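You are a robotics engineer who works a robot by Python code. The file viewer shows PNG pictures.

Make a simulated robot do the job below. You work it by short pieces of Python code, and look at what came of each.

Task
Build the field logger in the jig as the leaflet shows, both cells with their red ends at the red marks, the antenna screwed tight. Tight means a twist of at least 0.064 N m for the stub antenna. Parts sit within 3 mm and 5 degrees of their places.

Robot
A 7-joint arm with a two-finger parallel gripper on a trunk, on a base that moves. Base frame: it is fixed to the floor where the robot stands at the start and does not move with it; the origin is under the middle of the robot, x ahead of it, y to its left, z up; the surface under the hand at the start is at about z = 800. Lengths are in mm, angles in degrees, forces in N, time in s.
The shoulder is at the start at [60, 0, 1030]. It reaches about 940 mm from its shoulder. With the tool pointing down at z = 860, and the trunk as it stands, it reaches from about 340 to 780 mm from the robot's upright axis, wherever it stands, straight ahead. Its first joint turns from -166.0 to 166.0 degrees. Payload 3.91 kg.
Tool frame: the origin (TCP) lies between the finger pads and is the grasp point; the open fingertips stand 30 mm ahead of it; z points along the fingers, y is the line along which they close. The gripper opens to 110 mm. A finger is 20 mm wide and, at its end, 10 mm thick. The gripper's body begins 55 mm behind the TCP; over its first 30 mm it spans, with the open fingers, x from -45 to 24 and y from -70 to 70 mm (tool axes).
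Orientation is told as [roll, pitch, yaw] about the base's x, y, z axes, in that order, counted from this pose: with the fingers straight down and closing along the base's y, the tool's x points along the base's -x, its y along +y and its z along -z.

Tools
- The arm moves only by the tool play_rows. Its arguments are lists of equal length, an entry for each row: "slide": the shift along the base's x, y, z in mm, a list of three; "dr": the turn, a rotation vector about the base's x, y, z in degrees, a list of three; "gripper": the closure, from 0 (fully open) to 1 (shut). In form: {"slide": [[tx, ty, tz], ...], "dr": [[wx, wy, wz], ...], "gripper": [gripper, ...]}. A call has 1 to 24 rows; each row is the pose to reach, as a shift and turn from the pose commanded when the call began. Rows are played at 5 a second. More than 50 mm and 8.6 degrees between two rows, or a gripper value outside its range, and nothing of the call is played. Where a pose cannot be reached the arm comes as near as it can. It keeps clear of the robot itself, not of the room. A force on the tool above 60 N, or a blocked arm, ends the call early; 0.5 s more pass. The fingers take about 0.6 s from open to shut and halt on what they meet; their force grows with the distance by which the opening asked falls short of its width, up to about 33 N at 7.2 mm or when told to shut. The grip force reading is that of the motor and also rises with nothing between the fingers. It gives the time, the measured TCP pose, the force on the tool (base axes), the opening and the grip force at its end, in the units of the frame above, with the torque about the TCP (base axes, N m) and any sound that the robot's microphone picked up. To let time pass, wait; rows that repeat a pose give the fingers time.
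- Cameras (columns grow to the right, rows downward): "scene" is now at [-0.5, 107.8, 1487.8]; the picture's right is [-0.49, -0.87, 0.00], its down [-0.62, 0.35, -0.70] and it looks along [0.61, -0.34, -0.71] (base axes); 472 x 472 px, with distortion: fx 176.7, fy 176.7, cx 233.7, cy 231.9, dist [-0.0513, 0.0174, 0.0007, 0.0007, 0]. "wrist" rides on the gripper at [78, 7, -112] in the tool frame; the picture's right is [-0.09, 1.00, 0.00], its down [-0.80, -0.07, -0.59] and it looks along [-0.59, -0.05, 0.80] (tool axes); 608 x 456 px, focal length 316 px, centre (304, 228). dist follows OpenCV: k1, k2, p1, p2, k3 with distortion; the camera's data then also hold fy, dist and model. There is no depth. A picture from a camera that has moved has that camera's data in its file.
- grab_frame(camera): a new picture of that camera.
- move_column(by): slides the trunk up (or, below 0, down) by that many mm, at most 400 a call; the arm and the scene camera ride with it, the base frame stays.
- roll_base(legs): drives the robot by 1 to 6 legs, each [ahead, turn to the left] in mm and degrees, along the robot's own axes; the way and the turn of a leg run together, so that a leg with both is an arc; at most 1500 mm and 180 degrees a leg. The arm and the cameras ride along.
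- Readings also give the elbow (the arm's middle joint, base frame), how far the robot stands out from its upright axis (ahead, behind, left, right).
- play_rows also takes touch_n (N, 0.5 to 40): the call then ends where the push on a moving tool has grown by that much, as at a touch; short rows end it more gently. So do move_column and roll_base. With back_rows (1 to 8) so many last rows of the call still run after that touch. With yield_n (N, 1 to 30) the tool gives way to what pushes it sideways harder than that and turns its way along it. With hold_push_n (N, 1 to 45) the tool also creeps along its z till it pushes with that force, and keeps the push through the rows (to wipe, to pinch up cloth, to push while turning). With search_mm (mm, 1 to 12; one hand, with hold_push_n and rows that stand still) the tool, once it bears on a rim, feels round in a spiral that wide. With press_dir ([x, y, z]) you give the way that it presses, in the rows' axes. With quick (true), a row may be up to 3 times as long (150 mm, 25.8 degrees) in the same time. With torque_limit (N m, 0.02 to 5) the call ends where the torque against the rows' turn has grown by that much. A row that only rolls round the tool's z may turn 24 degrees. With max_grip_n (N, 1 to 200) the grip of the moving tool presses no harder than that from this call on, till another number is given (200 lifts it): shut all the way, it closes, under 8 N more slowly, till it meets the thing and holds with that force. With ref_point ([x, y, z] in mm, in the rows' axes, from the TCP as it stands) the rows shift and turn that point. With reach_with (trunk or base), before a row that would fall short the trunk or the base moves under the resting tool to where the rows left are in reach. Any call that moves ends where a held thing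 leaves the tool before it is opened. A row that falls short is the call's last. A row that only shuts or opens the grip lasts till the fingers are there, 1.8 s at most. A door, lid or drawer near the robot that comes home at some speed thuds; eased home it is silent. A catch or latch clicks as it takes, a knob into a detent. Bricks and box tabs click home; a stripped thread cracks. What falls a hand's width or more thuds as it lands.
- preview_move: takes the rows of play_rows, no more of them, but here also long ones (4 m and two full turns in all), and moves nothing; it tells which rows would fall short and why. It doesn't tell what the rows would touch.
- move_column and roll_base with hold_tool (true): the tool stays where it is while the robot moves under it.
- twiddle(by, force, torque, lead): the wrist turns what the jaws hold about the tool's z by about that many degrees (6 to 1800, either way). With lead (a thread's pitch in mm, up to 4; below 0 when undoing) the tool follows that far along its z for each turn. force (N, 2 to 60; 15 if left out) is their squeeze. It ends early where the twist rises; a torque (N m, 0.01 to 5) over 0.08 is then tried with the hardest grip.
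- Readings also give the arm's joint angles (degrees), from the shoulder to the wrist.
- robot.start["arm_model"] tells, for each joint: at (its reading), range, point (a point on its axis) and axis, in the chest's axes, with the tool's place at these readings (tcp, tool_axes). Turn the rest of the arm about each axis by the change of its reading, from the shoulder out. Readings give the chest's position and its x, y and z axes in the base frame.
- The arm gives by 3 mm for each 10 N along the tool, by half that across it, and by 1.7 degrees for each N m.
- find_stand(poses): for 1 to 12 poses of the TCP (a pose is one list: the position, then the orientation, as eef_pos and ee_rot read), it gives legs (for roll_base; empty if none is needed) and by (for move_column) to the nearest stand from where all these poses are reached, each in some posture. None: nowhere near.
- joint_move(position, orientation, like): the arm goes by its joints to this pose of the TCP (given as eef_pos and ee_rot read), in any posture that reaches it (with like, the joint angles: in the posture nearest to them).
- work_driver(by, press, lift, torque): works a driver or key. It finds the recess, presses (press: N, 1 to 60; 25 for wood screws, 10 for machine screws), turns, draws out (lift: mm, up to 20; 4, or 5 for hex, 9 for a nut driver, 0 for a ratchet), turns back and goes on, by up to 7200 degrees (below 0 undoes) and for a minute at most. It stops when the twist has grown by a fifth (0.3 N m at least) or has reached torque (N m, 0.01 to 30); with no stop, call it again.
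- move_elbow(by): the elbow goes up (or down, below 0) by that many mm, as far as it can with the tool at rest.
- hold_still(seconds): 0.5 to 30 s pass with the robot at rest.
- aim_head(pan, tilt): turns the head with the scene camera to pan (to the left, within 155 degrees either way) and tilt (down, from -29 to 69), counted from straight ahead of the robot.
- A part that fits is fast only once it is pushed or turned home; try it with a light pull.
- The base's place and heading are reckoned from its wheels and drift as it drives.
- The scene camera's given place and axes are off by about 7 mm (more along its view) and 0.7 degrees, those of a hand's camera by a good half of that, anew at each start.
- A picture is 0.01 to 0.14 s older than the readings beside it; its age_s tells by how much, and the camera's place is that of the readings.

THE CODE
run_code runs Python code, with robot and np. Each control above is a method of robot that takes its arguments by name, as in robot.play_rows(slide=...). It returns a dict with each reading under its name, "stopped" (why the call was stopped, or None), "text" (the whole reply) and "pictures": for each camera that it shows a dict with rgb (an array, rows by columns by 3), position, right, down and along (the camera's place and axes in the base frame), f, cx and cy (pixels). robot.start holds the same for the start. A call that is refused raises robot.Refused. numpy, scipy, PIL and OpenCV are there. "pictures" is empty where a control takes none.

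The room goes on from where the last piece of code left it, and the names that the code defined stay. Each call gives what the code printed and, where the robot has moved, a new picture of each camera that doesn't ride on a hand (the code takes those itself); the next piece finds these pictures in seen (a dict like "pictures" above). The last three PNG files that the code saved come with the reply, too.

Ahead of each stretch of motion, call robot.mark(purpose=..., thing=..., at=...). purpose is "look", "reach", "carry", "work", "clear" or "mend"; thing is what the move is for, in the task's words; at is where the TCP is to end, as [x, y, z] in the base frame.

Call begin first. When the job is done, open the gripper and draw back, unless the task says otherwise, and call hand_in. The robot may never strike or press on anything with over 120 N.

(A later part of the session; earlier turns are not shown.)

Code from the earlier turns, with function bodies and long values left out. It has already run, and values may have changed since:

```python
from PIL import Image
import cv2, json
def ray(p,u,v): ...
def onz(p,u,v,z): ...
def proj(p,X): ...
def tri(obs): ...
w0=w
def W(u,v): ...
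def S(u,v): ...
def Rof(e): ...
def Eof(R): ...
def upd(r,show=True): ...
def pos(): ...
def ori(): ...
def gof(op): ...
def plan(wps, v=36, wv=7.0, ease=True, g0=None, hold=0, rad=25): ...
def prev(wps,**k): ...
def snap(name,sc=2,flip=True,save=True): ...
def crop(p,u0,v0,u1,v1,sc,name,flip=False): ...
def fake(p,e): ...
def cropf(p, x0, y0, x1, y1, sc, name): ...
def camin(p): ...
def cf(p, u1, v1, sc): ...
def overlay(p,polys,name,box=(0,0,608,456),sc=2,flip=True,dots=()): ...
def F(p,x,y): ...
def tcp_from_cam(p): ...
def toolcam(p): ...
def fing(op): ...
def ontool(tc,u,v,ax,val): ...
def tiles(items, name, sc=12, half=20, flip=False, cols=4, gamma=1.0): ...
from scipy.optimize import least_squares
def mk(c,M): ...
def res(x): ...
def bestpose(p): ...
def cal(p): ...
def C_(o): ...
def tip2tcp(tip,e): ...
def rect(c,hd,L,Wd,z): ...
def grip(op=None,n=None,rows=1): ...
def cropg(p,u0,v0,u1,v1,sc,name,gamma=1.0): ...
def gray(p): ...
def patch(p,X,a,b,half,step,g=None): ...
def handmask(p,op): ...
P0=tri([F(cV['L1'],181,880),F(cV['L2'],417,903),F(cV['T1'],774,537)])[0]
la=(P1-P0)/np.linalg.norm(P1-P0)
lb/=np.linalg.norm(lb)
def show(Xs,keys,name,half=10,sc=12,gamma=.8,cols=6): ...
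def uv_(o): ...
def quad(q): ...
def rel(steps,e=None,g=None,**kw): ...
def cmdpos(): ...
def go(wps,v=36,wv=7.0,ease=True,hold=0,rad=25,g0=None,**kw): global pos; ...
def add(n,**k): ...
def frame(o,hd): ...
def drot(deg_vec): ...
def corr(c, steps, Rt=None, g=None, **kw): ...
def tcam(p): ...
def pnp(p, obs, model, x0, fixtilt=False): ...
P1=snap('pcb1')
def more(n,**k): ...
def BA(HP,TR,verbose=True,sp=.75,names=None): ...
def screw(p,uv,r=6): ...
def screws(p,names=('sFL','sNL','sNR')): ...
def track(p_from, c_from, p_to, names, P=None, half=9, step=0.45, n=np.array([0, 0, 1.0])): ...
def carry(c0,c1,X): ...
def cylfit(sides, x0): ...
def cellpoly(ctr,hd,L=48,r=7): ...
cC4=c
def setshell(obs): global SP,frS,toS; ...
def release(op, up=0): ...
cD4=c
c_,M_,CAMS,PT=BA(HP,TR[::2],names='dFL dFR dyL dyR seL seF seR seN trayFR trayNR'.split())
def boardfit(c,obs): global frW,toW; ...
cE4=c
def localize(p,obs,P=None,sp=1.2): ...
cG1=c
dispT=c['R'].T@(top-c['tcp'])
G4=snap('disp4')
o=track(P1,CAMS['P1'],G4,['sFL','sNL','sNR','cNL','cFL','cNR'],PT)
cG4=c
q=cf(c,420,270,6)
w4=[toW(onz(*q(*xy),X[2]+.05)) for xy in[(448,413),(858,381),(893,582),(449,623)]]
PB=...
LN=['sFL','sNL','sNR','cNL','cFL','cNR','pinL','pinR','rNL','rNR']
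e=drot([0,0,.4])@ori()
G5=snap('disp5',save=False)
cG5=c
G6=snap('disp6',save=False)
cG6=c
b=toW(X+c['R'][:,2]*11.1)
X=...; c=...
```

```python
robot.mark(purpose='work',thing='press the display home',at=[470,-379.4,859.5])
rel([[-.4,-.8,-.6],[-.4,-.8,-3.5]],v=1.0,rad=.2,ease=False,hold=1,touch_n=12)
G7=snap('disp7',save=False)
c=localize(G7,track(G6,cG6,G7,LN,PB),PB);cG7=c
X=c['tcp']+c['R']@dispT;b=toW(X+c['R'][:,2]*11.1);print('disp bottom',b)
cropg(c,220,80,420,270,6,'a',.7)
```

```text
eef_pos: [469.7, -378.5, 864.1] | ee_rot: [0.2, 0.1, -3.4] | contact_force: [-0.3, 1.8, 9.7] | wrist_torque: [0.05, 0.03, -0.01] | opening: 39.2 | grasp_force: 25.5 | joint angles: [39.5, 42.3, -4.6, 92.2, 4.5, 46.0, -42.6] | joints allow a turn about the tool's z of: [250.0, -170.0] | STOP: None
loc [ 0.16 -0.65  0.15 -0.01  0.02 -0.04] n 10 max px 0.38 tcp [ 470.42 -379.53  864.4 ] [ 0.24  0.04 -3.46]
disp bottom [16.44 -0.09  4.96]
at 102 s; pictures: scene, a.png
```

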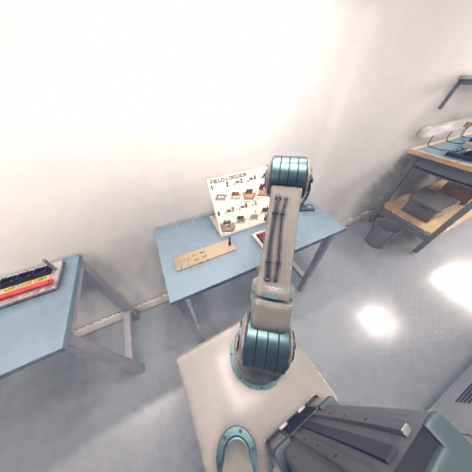

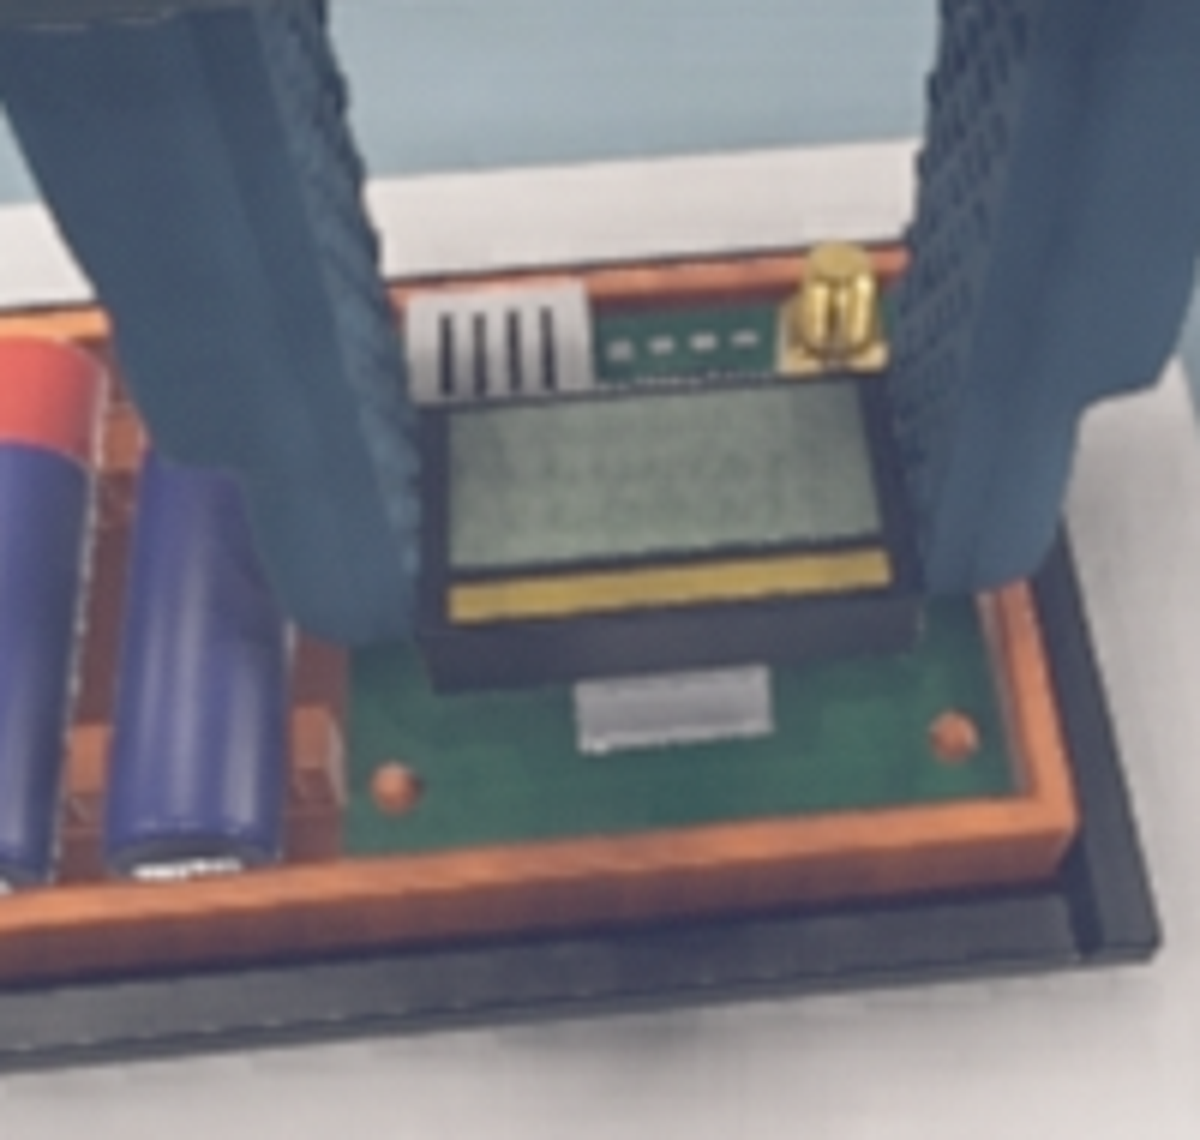

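```python
q=cf(cD4,420,280,6);f=[onz(*q(*xy),820.9) for xy in[(662,273),(707,269),(480,334),(524,331)]]
bw4=frame([453.13,-377.3,820.9],-3.5)[0];print([bw4(x) for x in f])
rel([[-1.8,.3,.5]],v=.45,ease=False,hold=1)
G8=snap('disp8',save=False)
c=localize(G8,track(G7,cG7,G8,LN,PB),PB);cG8=c
X=c['tcp']+c['R']@dispT;b=toW(X+c['R'][:,2]*11.1);print('disp bottom',b)
cropg(c,220,80,420,270,6,'a',.7)
```

```text
[array([18.29, 10.52,  0.  ]), array([13.52, 10.44,  0.  ]), array([37.55, 16.67,  0.  ]), array([33.04, 16.72,  0.  ])]
eef_pos: [469.7, -377.8, 863.7] | ee_rot: [0.0, -0.2, -3.5] | contact_force: [2.6, 0.2, 12.4] | wrist_torque: [0.03, -0.07, 0.0] | opening: 38.7 | grasp_force: 24.6 | joint angles: [39.6, 42.1, -4.6, 92.6, 4.6, 45.5, -42.7] | joints allow a turn about the tool's z of: [250.0, -170.0] | STOP: None
loc [-0.36 -1.18  0.53 -0.02  0.01  0.02] n 10 max px 0.3 tcp [ 469.64 -379.46  864.64] [ 0.02 -0.23 -3.48]
disp bottom [15.83 -0.21  5.2 ]
at 103 s; pictures: scene, a.png
```

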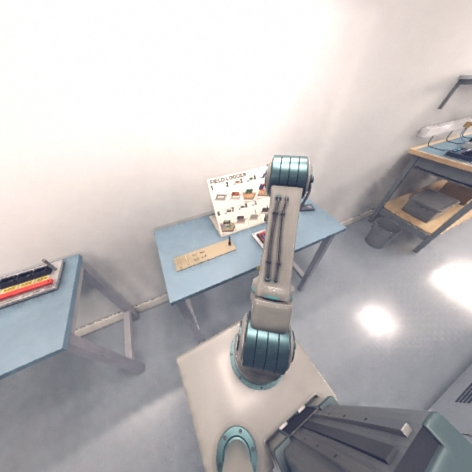

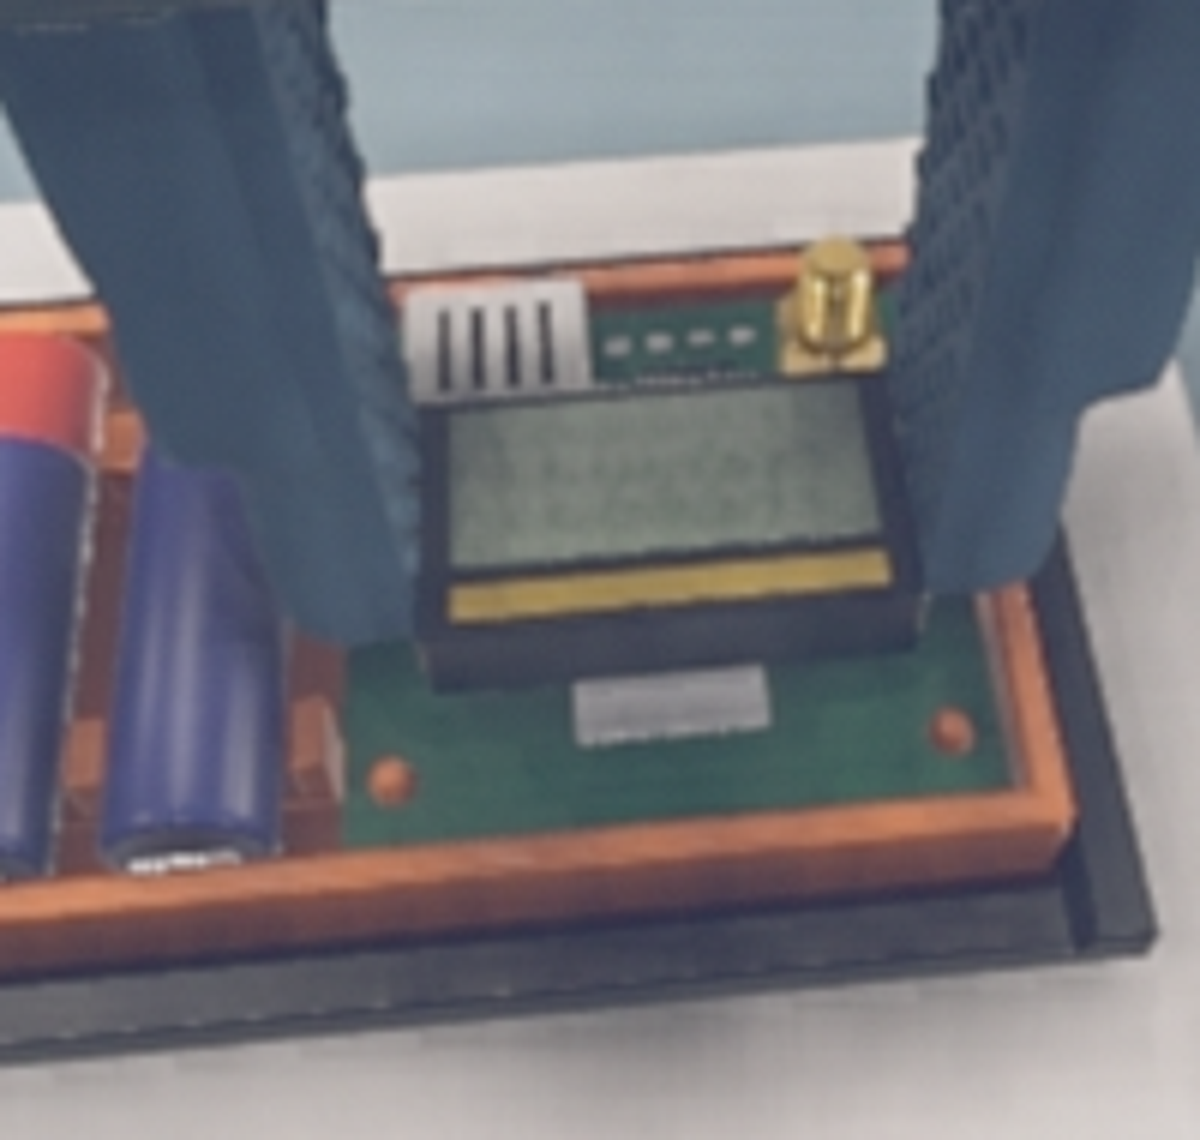

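```python
rel([[.7,0,-4.5]],v=1.0,ease=False,hold=1)
G9=snap('disp9',save=False)
c=localize(G9,track(G8,cG8,G9,LN,PB),PB);cG9=c
X=c['tcp']+c['R']@dispT;b=toW(X+c['R'][:,2]*11.1);print('disp bottom',b)
cropg(c,220,80,420,270,6,'a',.7)
```

```text
eef_pos: [469.2, -378.1, 863.6] | ee_rot: [0.0, -0.2, -3.5] | contact_force: [-0.1, 0.7, 20.7] | wrist_torque: [0.1, -0.01, 0.0] | opening: 38.7 | grasp_force: 25.3 | joint angles: [39.6, 42.2, -4.6, 92.4, 4.5, 45.6, -42.7] | joints allow a turn about the tool's z of: [250.0, -170.0] | STOP: None
loc [-0.38 -1.15  0.55 -0.03  0.02  0.  ] n 10 max px 0.25 tcp [ 469.11 -379.69  864.52] [ 0.01 -0.2  -3.51]
disp bottom [15.29 -0.48  5.08]
at 105 s; pictures: scene, a.png
```

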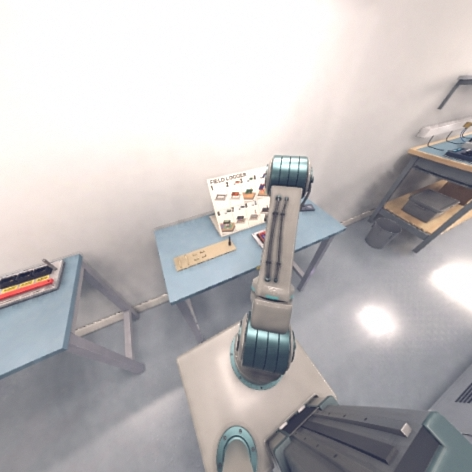

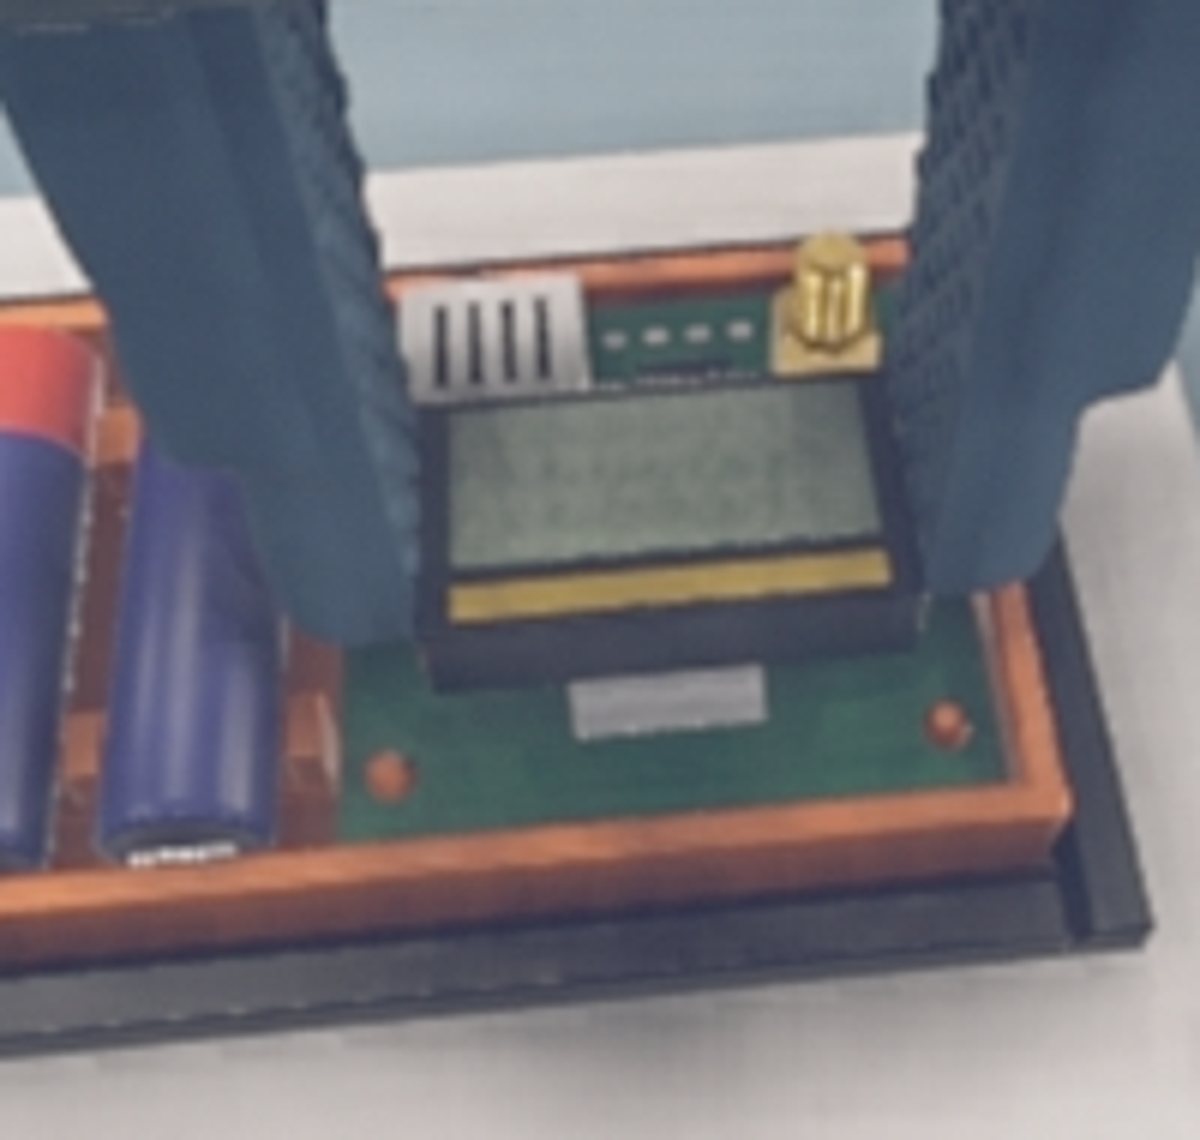

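```python
def rectleaf(c,a0,a1,b0,b1,s,name,gamma=1.):
    Aa,Bb=np.meshgrid(np.arange(a0,a1,1/s),np.arange(b1,b0,-1/s))
    uv=proj(c,P0+Aa.reshape(-1,1)*la+Bb.reshape(-1,1)*lb).astype('float32')
    im=cv2.remap(c['rgb'],uv[:,0].reshape(Aa.shape),uv[:,1].reshape(Aa.shape),cv2.INTER_CUBIC)
    im=(255*(im/255.)**gamma).astype('uint8')
    if name: Image.fromarray(im).save(name+'.png')
    return im
a=rectleaf(cE4,165,255,15,100,8,None);b=rectleaf(cC4,165,255,15,100,8,None)
Image.fromarray(np.hstack([a,b])).save('a.png')
a=rectleaf(CAMS['L1'],5,175,5,100,8,'b')
a=rectleaf(CAMS['T1'],5,175,5,100,4,None);b=rectleaf(cG1,5,175,5,100,4,None);c_1=rectleaf(CAMS['w0'],5,175,5,100,4,None);d_1=rectleaf(CAMS['L2'],5,175,5,100,4,None)
Image.fromarray(np.vstack([np.hstack([a,b]),np.hstack([c_1,d_1])])).save('c.png')
```

```text
at 105 s; pictures: a.png, b.png, c.png
```

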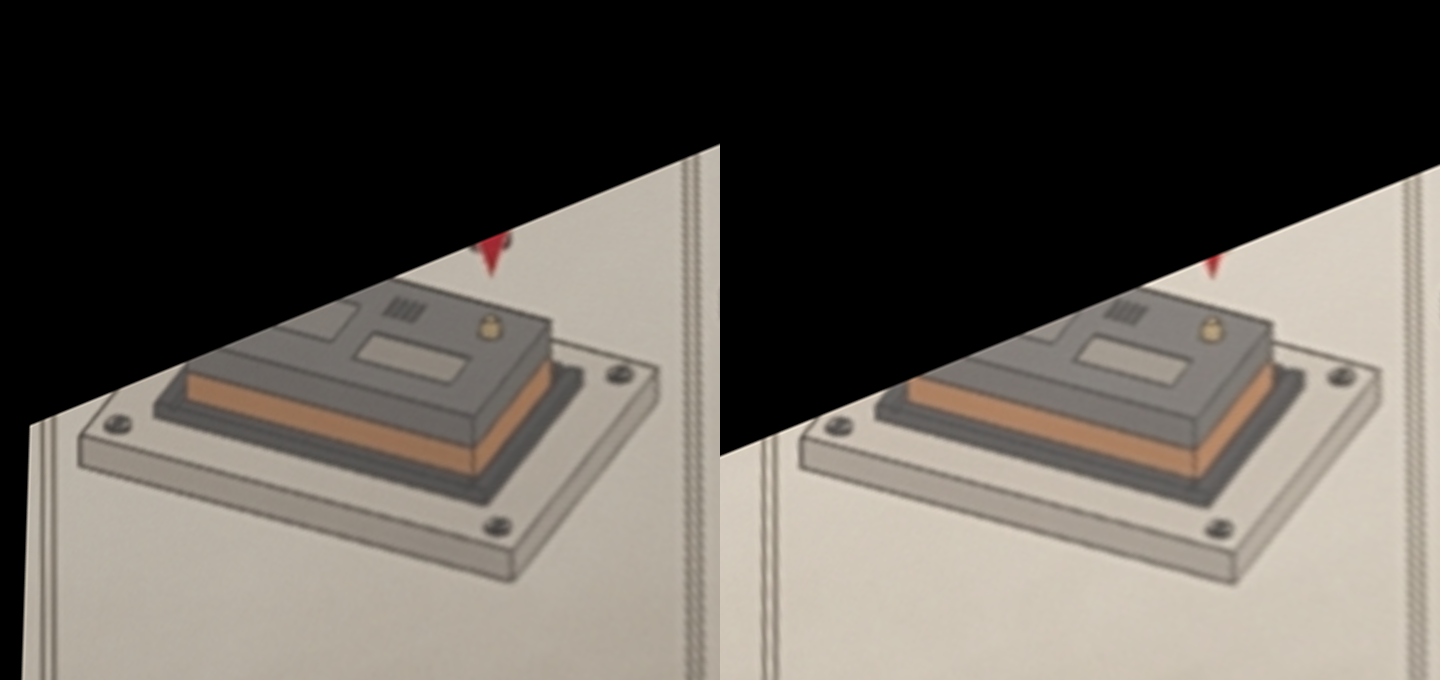

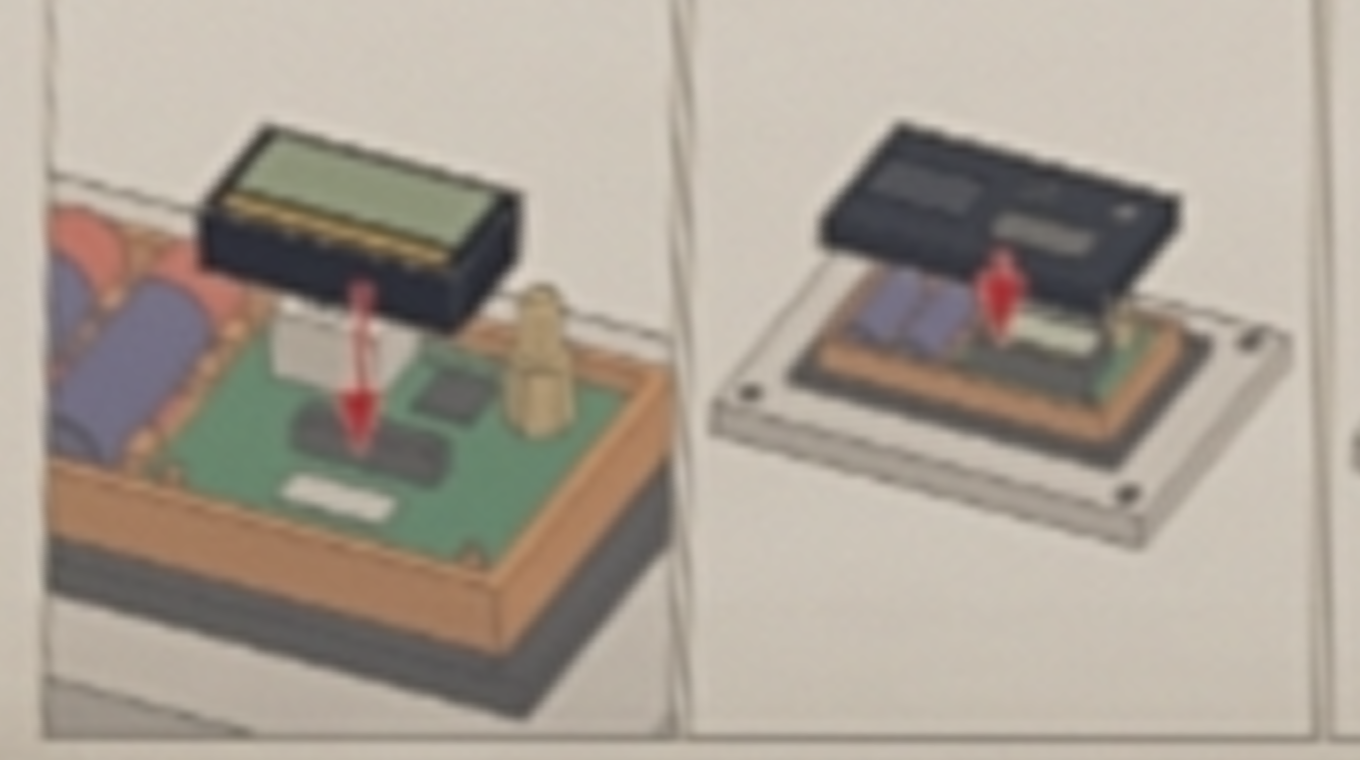

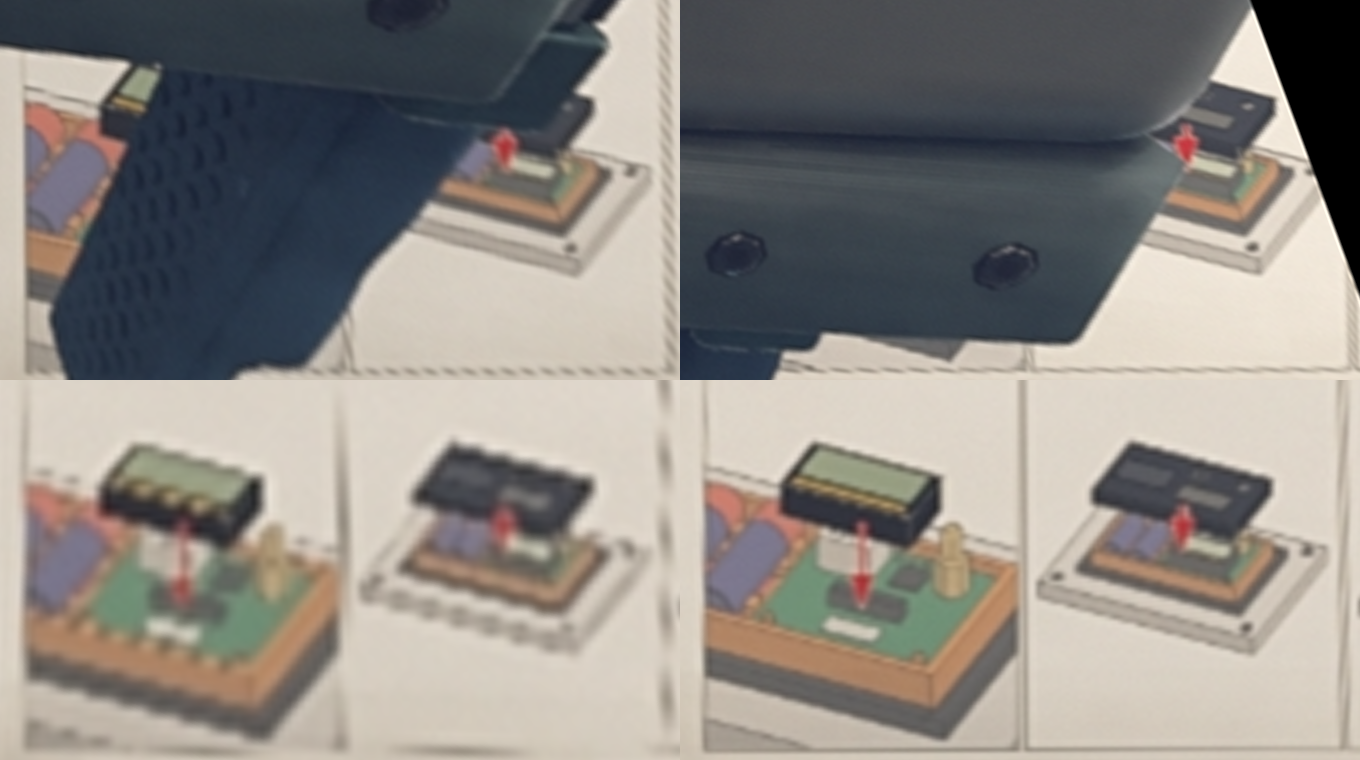

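```python
def leafcam(X,uv,x0):
    X=np.array(X,float);uv=np.array(uv,float)
    def pr(x,X):
        az,el,s,u0,v0,k,ro=x[:7];az,el,ro=np.radians([az,el,ro])
        f=np.array([np.cos(el)*np.cos(az),np.cos(el)*np.sin(az),-np.sin(el)]);r=np.array([np.sin(az),-np.cos(az),0]);d=np.cross(f,r)
        X=np.atleast_2d(X);w=1+k*(X@f)/1000;a,b=X@r/w,X@d/w
        return np.c_[u0+s*(a*np.cos(ro)-b*np.sin(ro)),v0+s*x[7]*(a*np.sin(ro)+b*np.cos(ro))]
    s=least_squares(lambda x:np.r_[(pr(x,X)-uv).ravel(),x[6]*2,(x[7]-1)*100,x[5]*.3],x0);print(s.x,np.abs(s.fun[:-3]).max())
    return lambda X:pr(s.x,np.array(X,float))
def back(pr,uv,z): return least_squares(lambda x:(pr([x[0],x[1],z])[0]-uv),[0,0]).x
# panel 8, shell frame (x far, y left, z from the plate's top)
pr8=leafcam([[-55,75,0],[-55,-75,0],[55,-75,0],[-55,75,-10],[-55,-75,-10],[55,-75,-10],[-46,66,1.5],[-46,-66,1.5],[46,-66,1.5],[-29,-49.8,14.5],[-29,49.8,14.5]],
 [(79,435),(513,548),(658,370),(79,466),(512,582),(658,402),(118,422),(497,523),(620,371),(474,447),(187,375)],[25,35,3.2,370,400,1,0,1])
for z in(23,24,25,26): print(z,back(pr8,(474,417),z),back(pr8,(551,321),z))
z=24.5
wq=np.array([back(pr8,uv,z) for uv in[(372,334),(471,358),(452,384),(353,358)]]);print(wq,wq.mean(0),'sma',back(pr8,(490,330),z),'vents',back(pr8,(405,309),z))
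# panel 6, board frame
pr6=leafcam([[0,23,3],[0,-23,3],[35.3,-17,20.3],[1.5,8.2,1],[1.5,-8.2,1],[8.9,-8.2,1],[8.9,8.2,1],[33,-4.5,1],[-9.4,-31,2.6],[48.8,-31,2.6],[-9.4,-31,-7],[28.2,21,0],[28.2,5,0],[16.1,0,4.9]],
 [(168,468),(470,548),(538,293),(278,497),(385,523),(400,502),(297,475),(456,393),(497,590),(668,368),(497,655),(275,373),(380,398),(372,430)],[25,35,6.9,300,500,1,0,1])
DT=np.array([[10.8,19.8,0],[10.8,-19.8,0],[-10.8,-19.8,0],[-10.8,19.8,0],[-10.8,19.8,-11.1],[-10.8,-19.8,-11.1],[10.8,-19.8,-11.1]])
duv=np.array([(266,122),(523,192),(452,280),(196,212),(200,268),(452,337),(520,250)])
s=least_squares(lambda x:(pr6(DT+[x[0],0,x[1]])-duv).ravel(),[14,40]);print('dy=0',s.x,np.abs(s.fun).max())
print('arrow tip',[back(pr6,(359,455),z) for z in(0,3,5)])
```

```text
[ 26.23  32.44   3.17 370.03 403.45   0.44  -0.8    1.03] 3.717574271238391
23 [-25.84 -48.46] [ 33.74 -47.34]
24 [-27.26 -49.13] [ 32.27 -48.01]
25 [-28.67 -49.79] [ 30.81 -48.67]
26 [-30.09 -50.46] [ 29.34 -49.34]
[[  1.22  -0.42]
 [  1.75 -34.5 ]
 [-14.08 -35.41]
 [-13.67  -1.02]] [ -6.2  -17.84] sma [ 18.8 -33.1] vents [18.62 -3.58]
[ 25.85  36.31   7.13 324.13 523.35  -0.24  -1.6    1.02] 7.3849548682686645
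dy=0 [13.95 46.3 ] 4.694601781377287
arrow tip [array([16.3 ,  2.19]), array([12.64,  0.41]), array([10.21, -0.77])]
at 105 s; pictures: none, as the robot has not moved
```

```python
robot.mark(purpose='mend',thing='slide the display onto its off-centre socket',at=[465.5,-379,862])
rel([[0,.3,6.5],[-1.2,.5,7.3]],v=2,rad=.3,ease=False)
rel([[-2.4,.15,0]],v=.45,ease=False,hold=1,touch_n=6)
G10=snap('disp10',save=False)
c=localize(G10,track(G9,cG9,G10,LN,PB),PB);cG10=c
X=c['tcp']+c['R']@dispT;b=toW(X+c['R'][:,2]*11.1);print('disp bottom',b)
cropg(c,220,80,420,270,6,'a',.7)
```

```text
eef_pos: [469.3, -378.1, 864.6] | ee_rot: [0.0, 0.1, -3.6] | contact_force: [2.1, -0.8, 6.5] | wrist_torque: [0.01, -0.03, 0.05] | opening: 38.7 | grasp_force: 24.9 | joint angles: [39.6, 41.9, -4.7, 92.9, 4.4, 45.5, -42.7] | joints allow a turn about the tool's z of: [250.0, -170.0] | STOP: None
eef_pos: [466.3, -378.8, 861.1] | ee_rot: [0.2, 0.1, -3.6] | contact_force: [-0.1, -0.2, -0.8] | wrist_torque: [0.01, 0.0, 0.02] | opening: 38.7 | grasp_force: 24.7 | joint angles: [39.8, 42.0, -4.6, 93.2, 4.4, 45.2, -42.9] | joints allow a turn about the tool's z of: [250.0, -170.0] | STOP: None
loc [-0.3  -0.56 -0.47 -0.06  0.04  0.06] n 10 max px 0.37 tcp [ 465.4  -379.26  861.51] [ 0.16  0.17 -3.53]
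disp bottom [11.32 -0.14  2.07]
at 107 s; pictures: scene, a.png
```

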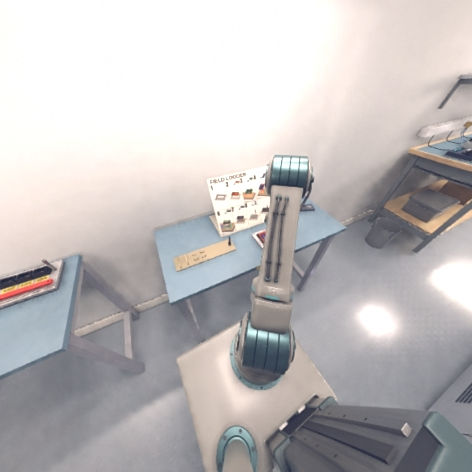

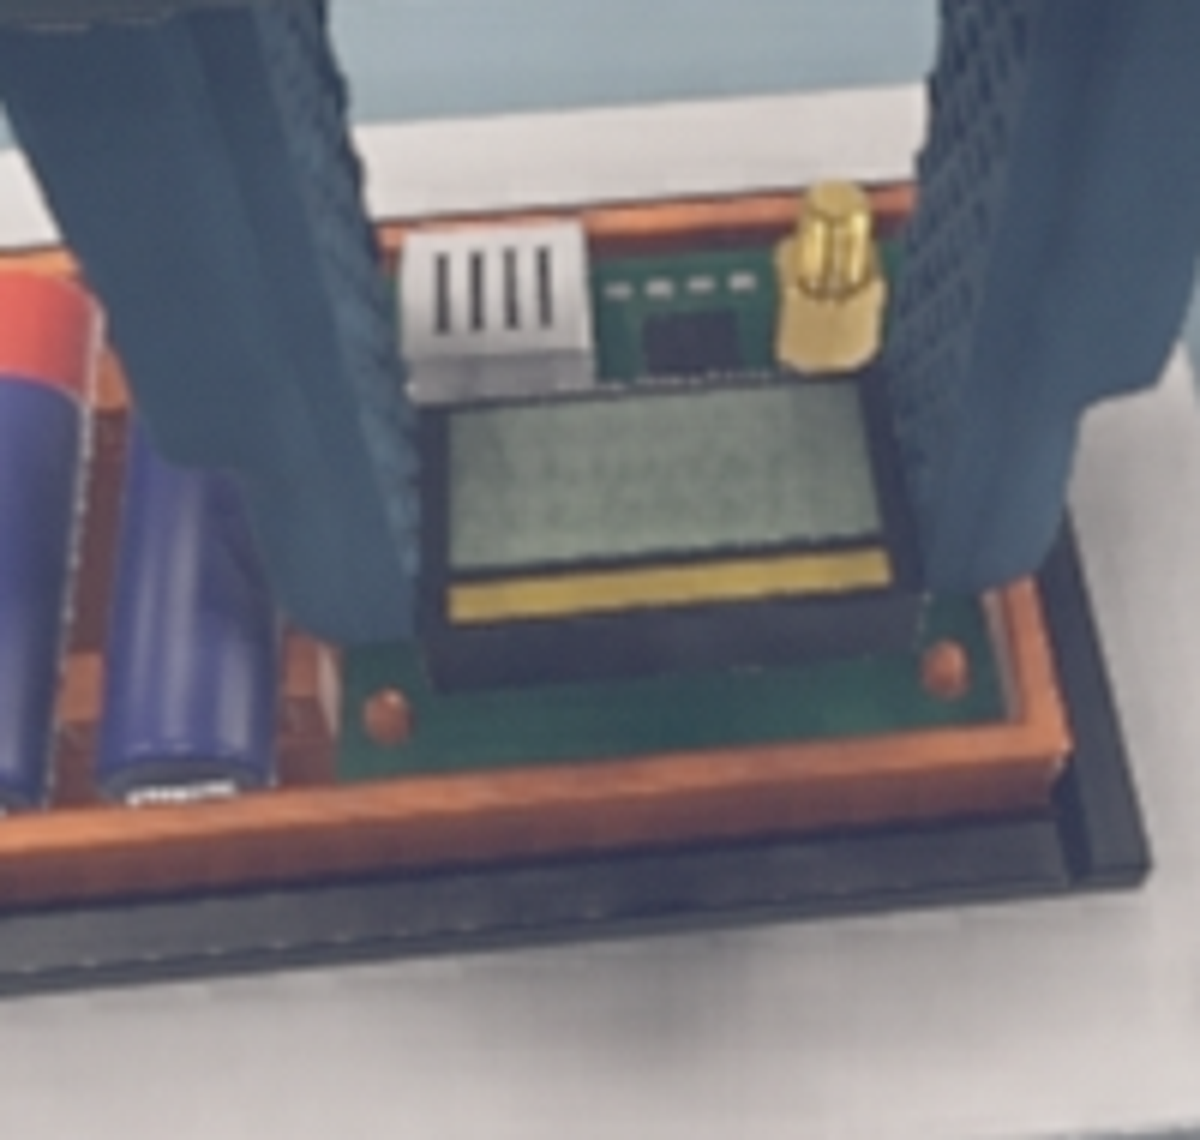

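```python
robot.mark(purpose='work',thing='press the display home',at=[465.4,-379.3,859.4])
rel([[0,0,-9.5]],v=1.5,ease=False,hold=1,touch_n=22)
G11=snap('disp11',save=False)
c=localize(G11,track(G10,cG10,G11,LN,PB),PB);cG11=c
X=c['tcp']+c['R']@dispT;b=toW(X+c['R'][:,2]*11.1);print('disp bottom',b)
cropg(c,220,80,420,270,6,'a',.7)
```

```text
eef_pos: [465.4, -378.0, 857.8] | ee_rot: [0.3, 0.0, -3.5] | contact_force: [-0.9, 2.3, 16.3] | wrist_torque: [0.13, -0.01, 0.03] | opening: 38.7 | grasp_force: 24.8 | joint angles: [39.9, 42.3, -4.5, 93.2, 4.6, 44.9, -43.1] | joints allow a turn about the tool's z of: [250.0, -170.0] | heard: snap | STOP: None
loc [-0.32 -0.55  0.26 -0.04  0.02  0.03] n 10 max px 0.4 tcp [ 465.3  -378.95  859.42] [ 0.26 -0.03 -3.49]
disp bottom [11.34  0.23 -0.02]
at 109 s; pictures: scene, a.png
```

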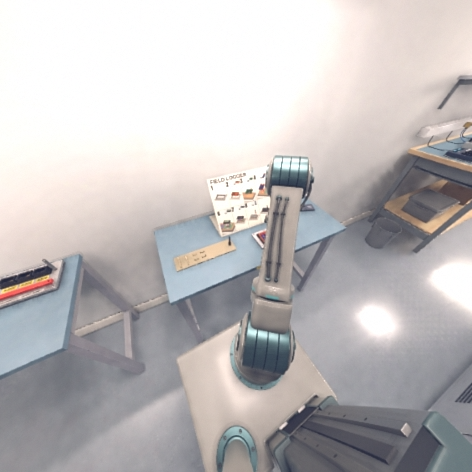

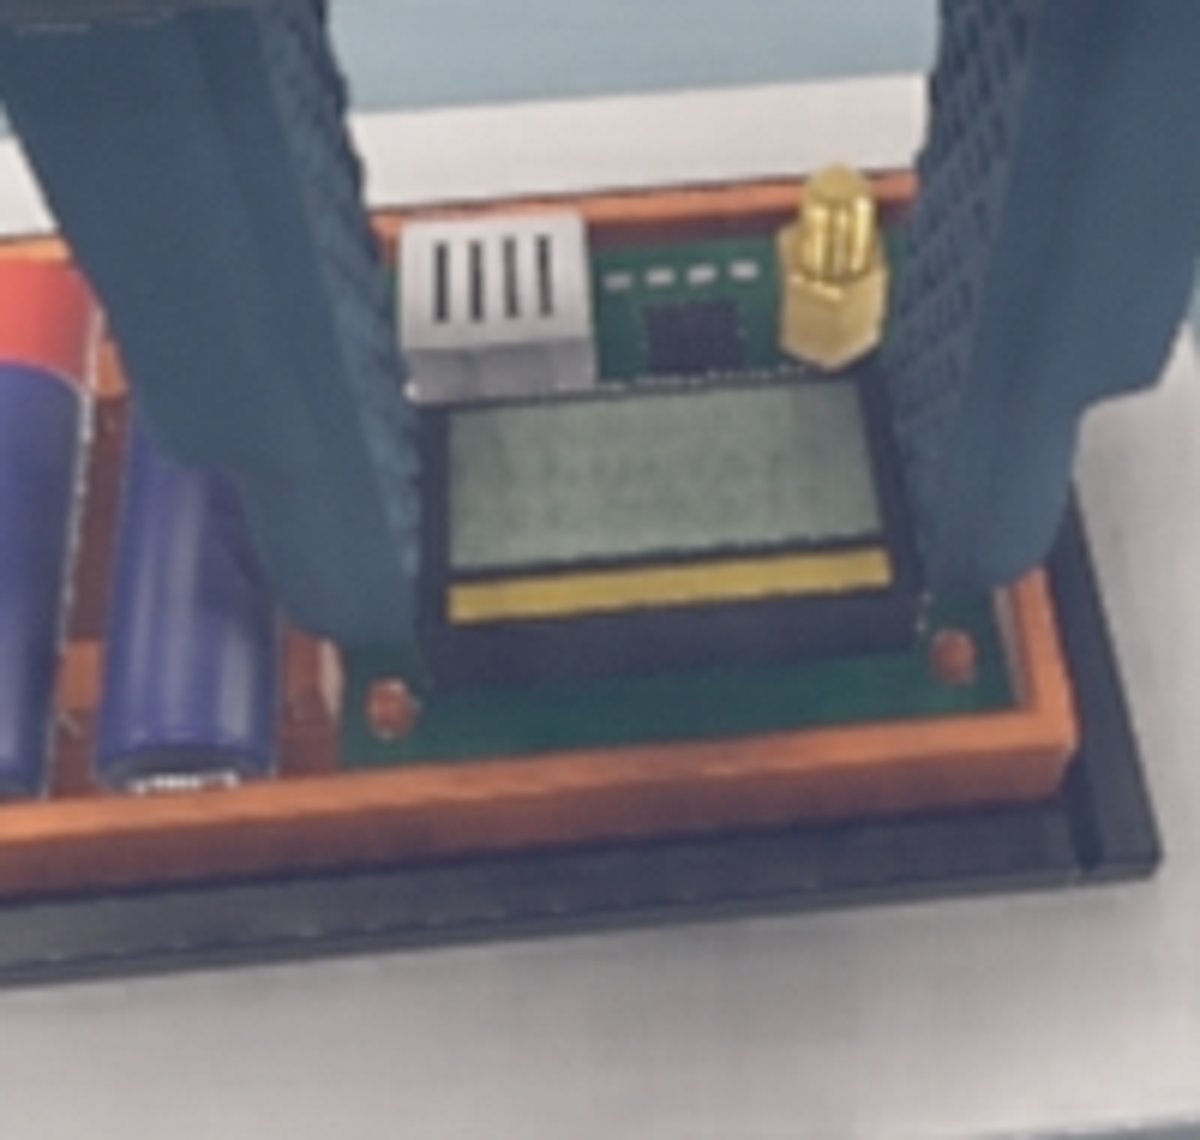

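```python
sc=seen['scene'];print({k:v for k,v in sc.items() if k!='rgb'})
Image.fromarray(sc['rgb'][180:240,280:350]).resize((1120,960),Image.BICUBIC).save('a.png')
cropg(w0,0,190,50,250,16,'b',.6)
Image.fromarray(sc['rgb'][170:472,130:432]).resize((1208,1208),Image.BICUBIC).save('c.png')
print(onz(sc,305,207,812))
for z in(300,500,700,800): print(z,onz(sc,177,358,z),onz(sc,337,398,z))
```

```text
{'position': array([  -1.8,  108.7, 1487.9]), 'right': array([-0.49, -0.87,  0.  ]), 'down': array([-0.62,  0.34, -0.7 ]), 'along': array([ 0.62, -0.34, -0.71]), 'f': 176.7, 'cx': 233.7, 'cy': 231.9, 'fy': 176.7, 'dist': array([-0.05,  0.02,  0.  ,  0.  ,  0.  ]), 'model': 'radial', 'age_s': 0.043}
[ 559.53 -720.64  812.  ]
300 [310.71 300.24 300.  ] [-241.97 -347.35  300.  ]
500 [258.09 267.99 500.  ] [-201.54 -270.56  500.  ]
700 [205.48 235.74 700.  ] [-161.1  -193.78  700.  ]
800 [179.17 219.62 800.  ] [-140.88 -155.39  800.  ]
at 109 s; pictures: a.png, b.png, c.png
```

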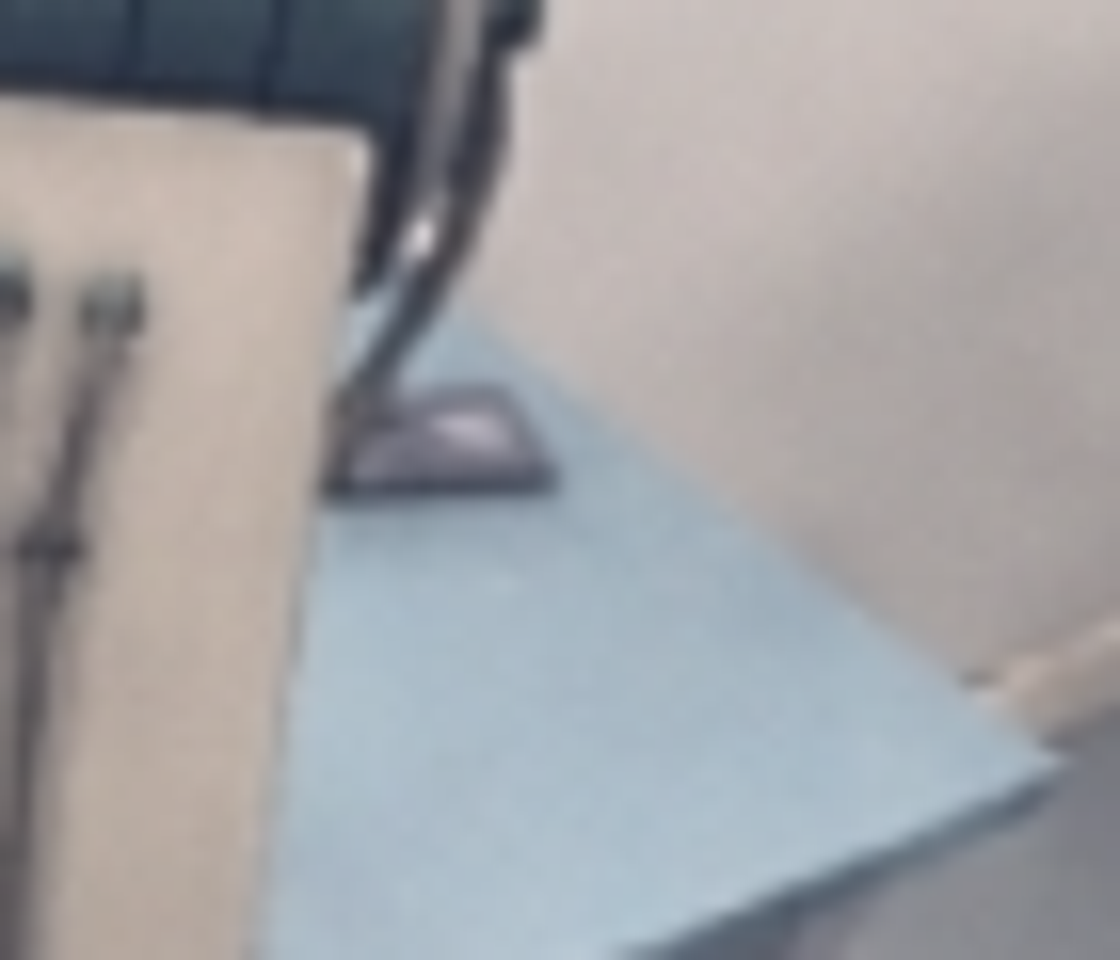

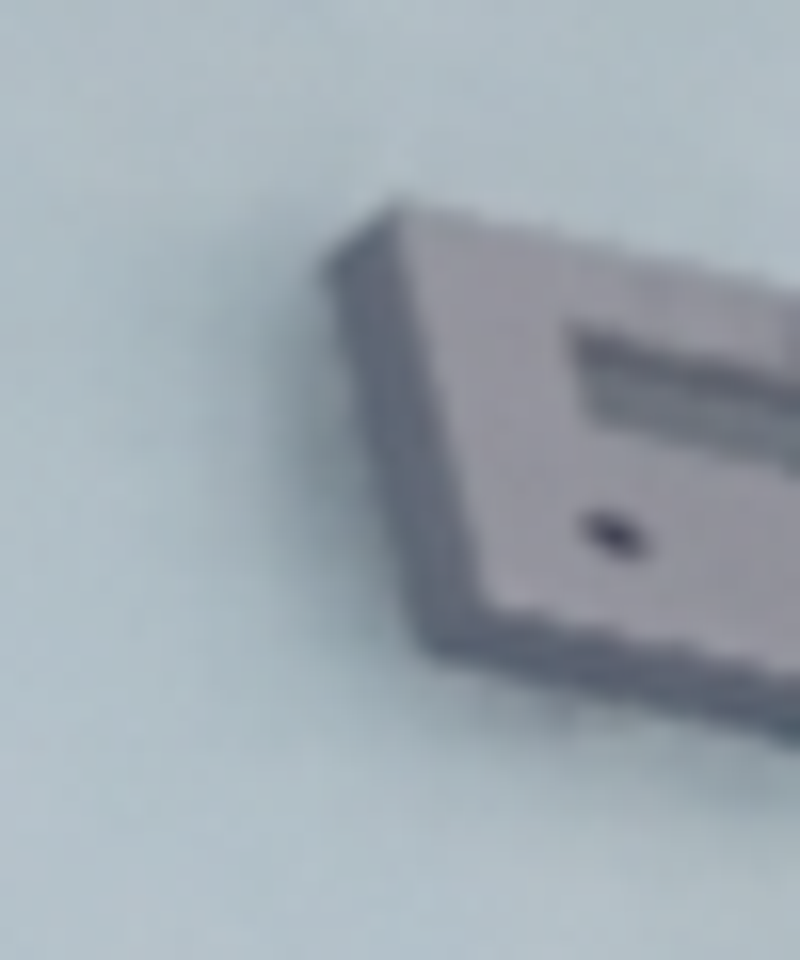

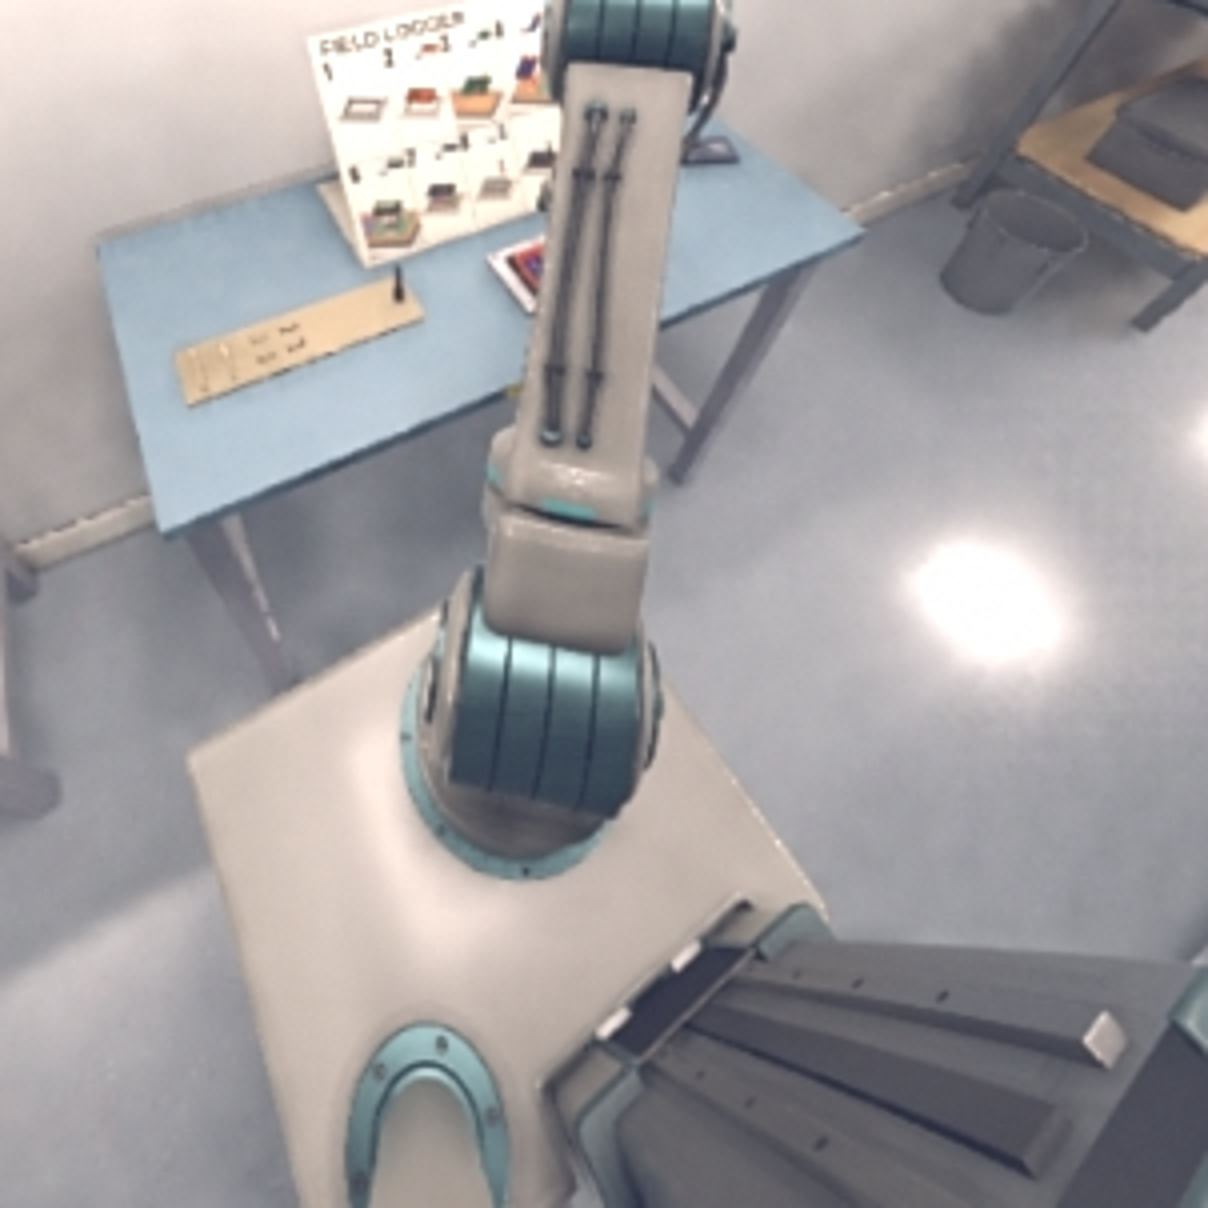

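```python
q=cf(CAMS['w0'],50,250,16)
print(onz(*q(322,268),801),onz(*q(425,655),801))
for z in(812,814):
    a,b,c2,d2,h=[onz(*q(*xy),z) for xy in[(400,200),(485,608),(800,685),(800,290),(615,537)]]
    print(z,a,b,np.linalg.norm(a-b),h,[np.degrees(np.arctan2(*(u-v)[1::-1])) for u,v in[(b,c2),(a,d2),(a,b)]])
print('G4',[onz(*F(cG4,*xy),z) for xy,z in[((1182,239),813),((1166,263),801),((1193,338),801)]])
print('scene',[onz(sc,280+x/16-.5,180+y/16-.5,813) for x,y in[(505,385),(555,475),(330,485)]])
for n,(x,y,z) in dict(legNL=(290,685,0),legNR=(680,482,0),other=(50,795,0),tblNL=(165,535,800),tblNR=(865,235,800),bin=(985,300,0),bench=(1143,328,0)).items(): print(n,onz(sc,130+x/4-.5,170+y/4-.5,z))
poses=[[555,-722,845,0,0,67],[555,-722,900,0,0,67],[475,-360,865,0,0,-93],[527,-152,845,0,0,-3],[527,-152,920,0,0,-3],[488,-396,870,0,0,-3]]
print(robot.find_stand(poses=poses)['text'])
```

```text
[ 609.14 -683.74  801.  ] [ 558.16 -662.79  801.  ]
812 [ 610.19 -685.55  812.  ] [ 557.12 -660.5   812.  ] 58.678539502029416 [ 564.51 -680.14  812.  ] [np.float64(65.67011510441483), np.float64(66.23492374328627), np.float64(-25.27234394833427)]
814 [ 608.82 -683.15  814.  ] [ 555.99 -658.21  814.  ] 58.41478364890131 [ 563.34 -677.76  814.  ] [np.float64(65.67011510441489), np.float64(66.23492374328653), np.float64(-25.272343948334267)]
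G4 [array([ 609.79, -683.24,  813.  ]), array([ 607.6 , -682.58,  801.  ]), array([ 557.77, -658.42,  801.  ])]
scene [array([ 566.45, -781.69,  813.  ]), array([ 514.32, -754.1 ,  813.  ]), array([ 552.38, -671.21,  813.  ])]
legNL [406.33 151.78   0.  ]
legNR [ 355.52 -769.71   -0.  ]
other [446.37 578.13   0.  ]
tblNL [368.85 187.3  800.  ]
tblNR [ 310.31 -796.7   800.  ]
bin [  329.64 -1922.55     0.  ]
bench [   50.63 -2213.4      0.  ]
legs: [[0.0, -76.0], [309.2, 0.0], [0.0, 76.0]]
by: 0.0
at 109 s; pictures: scene
```

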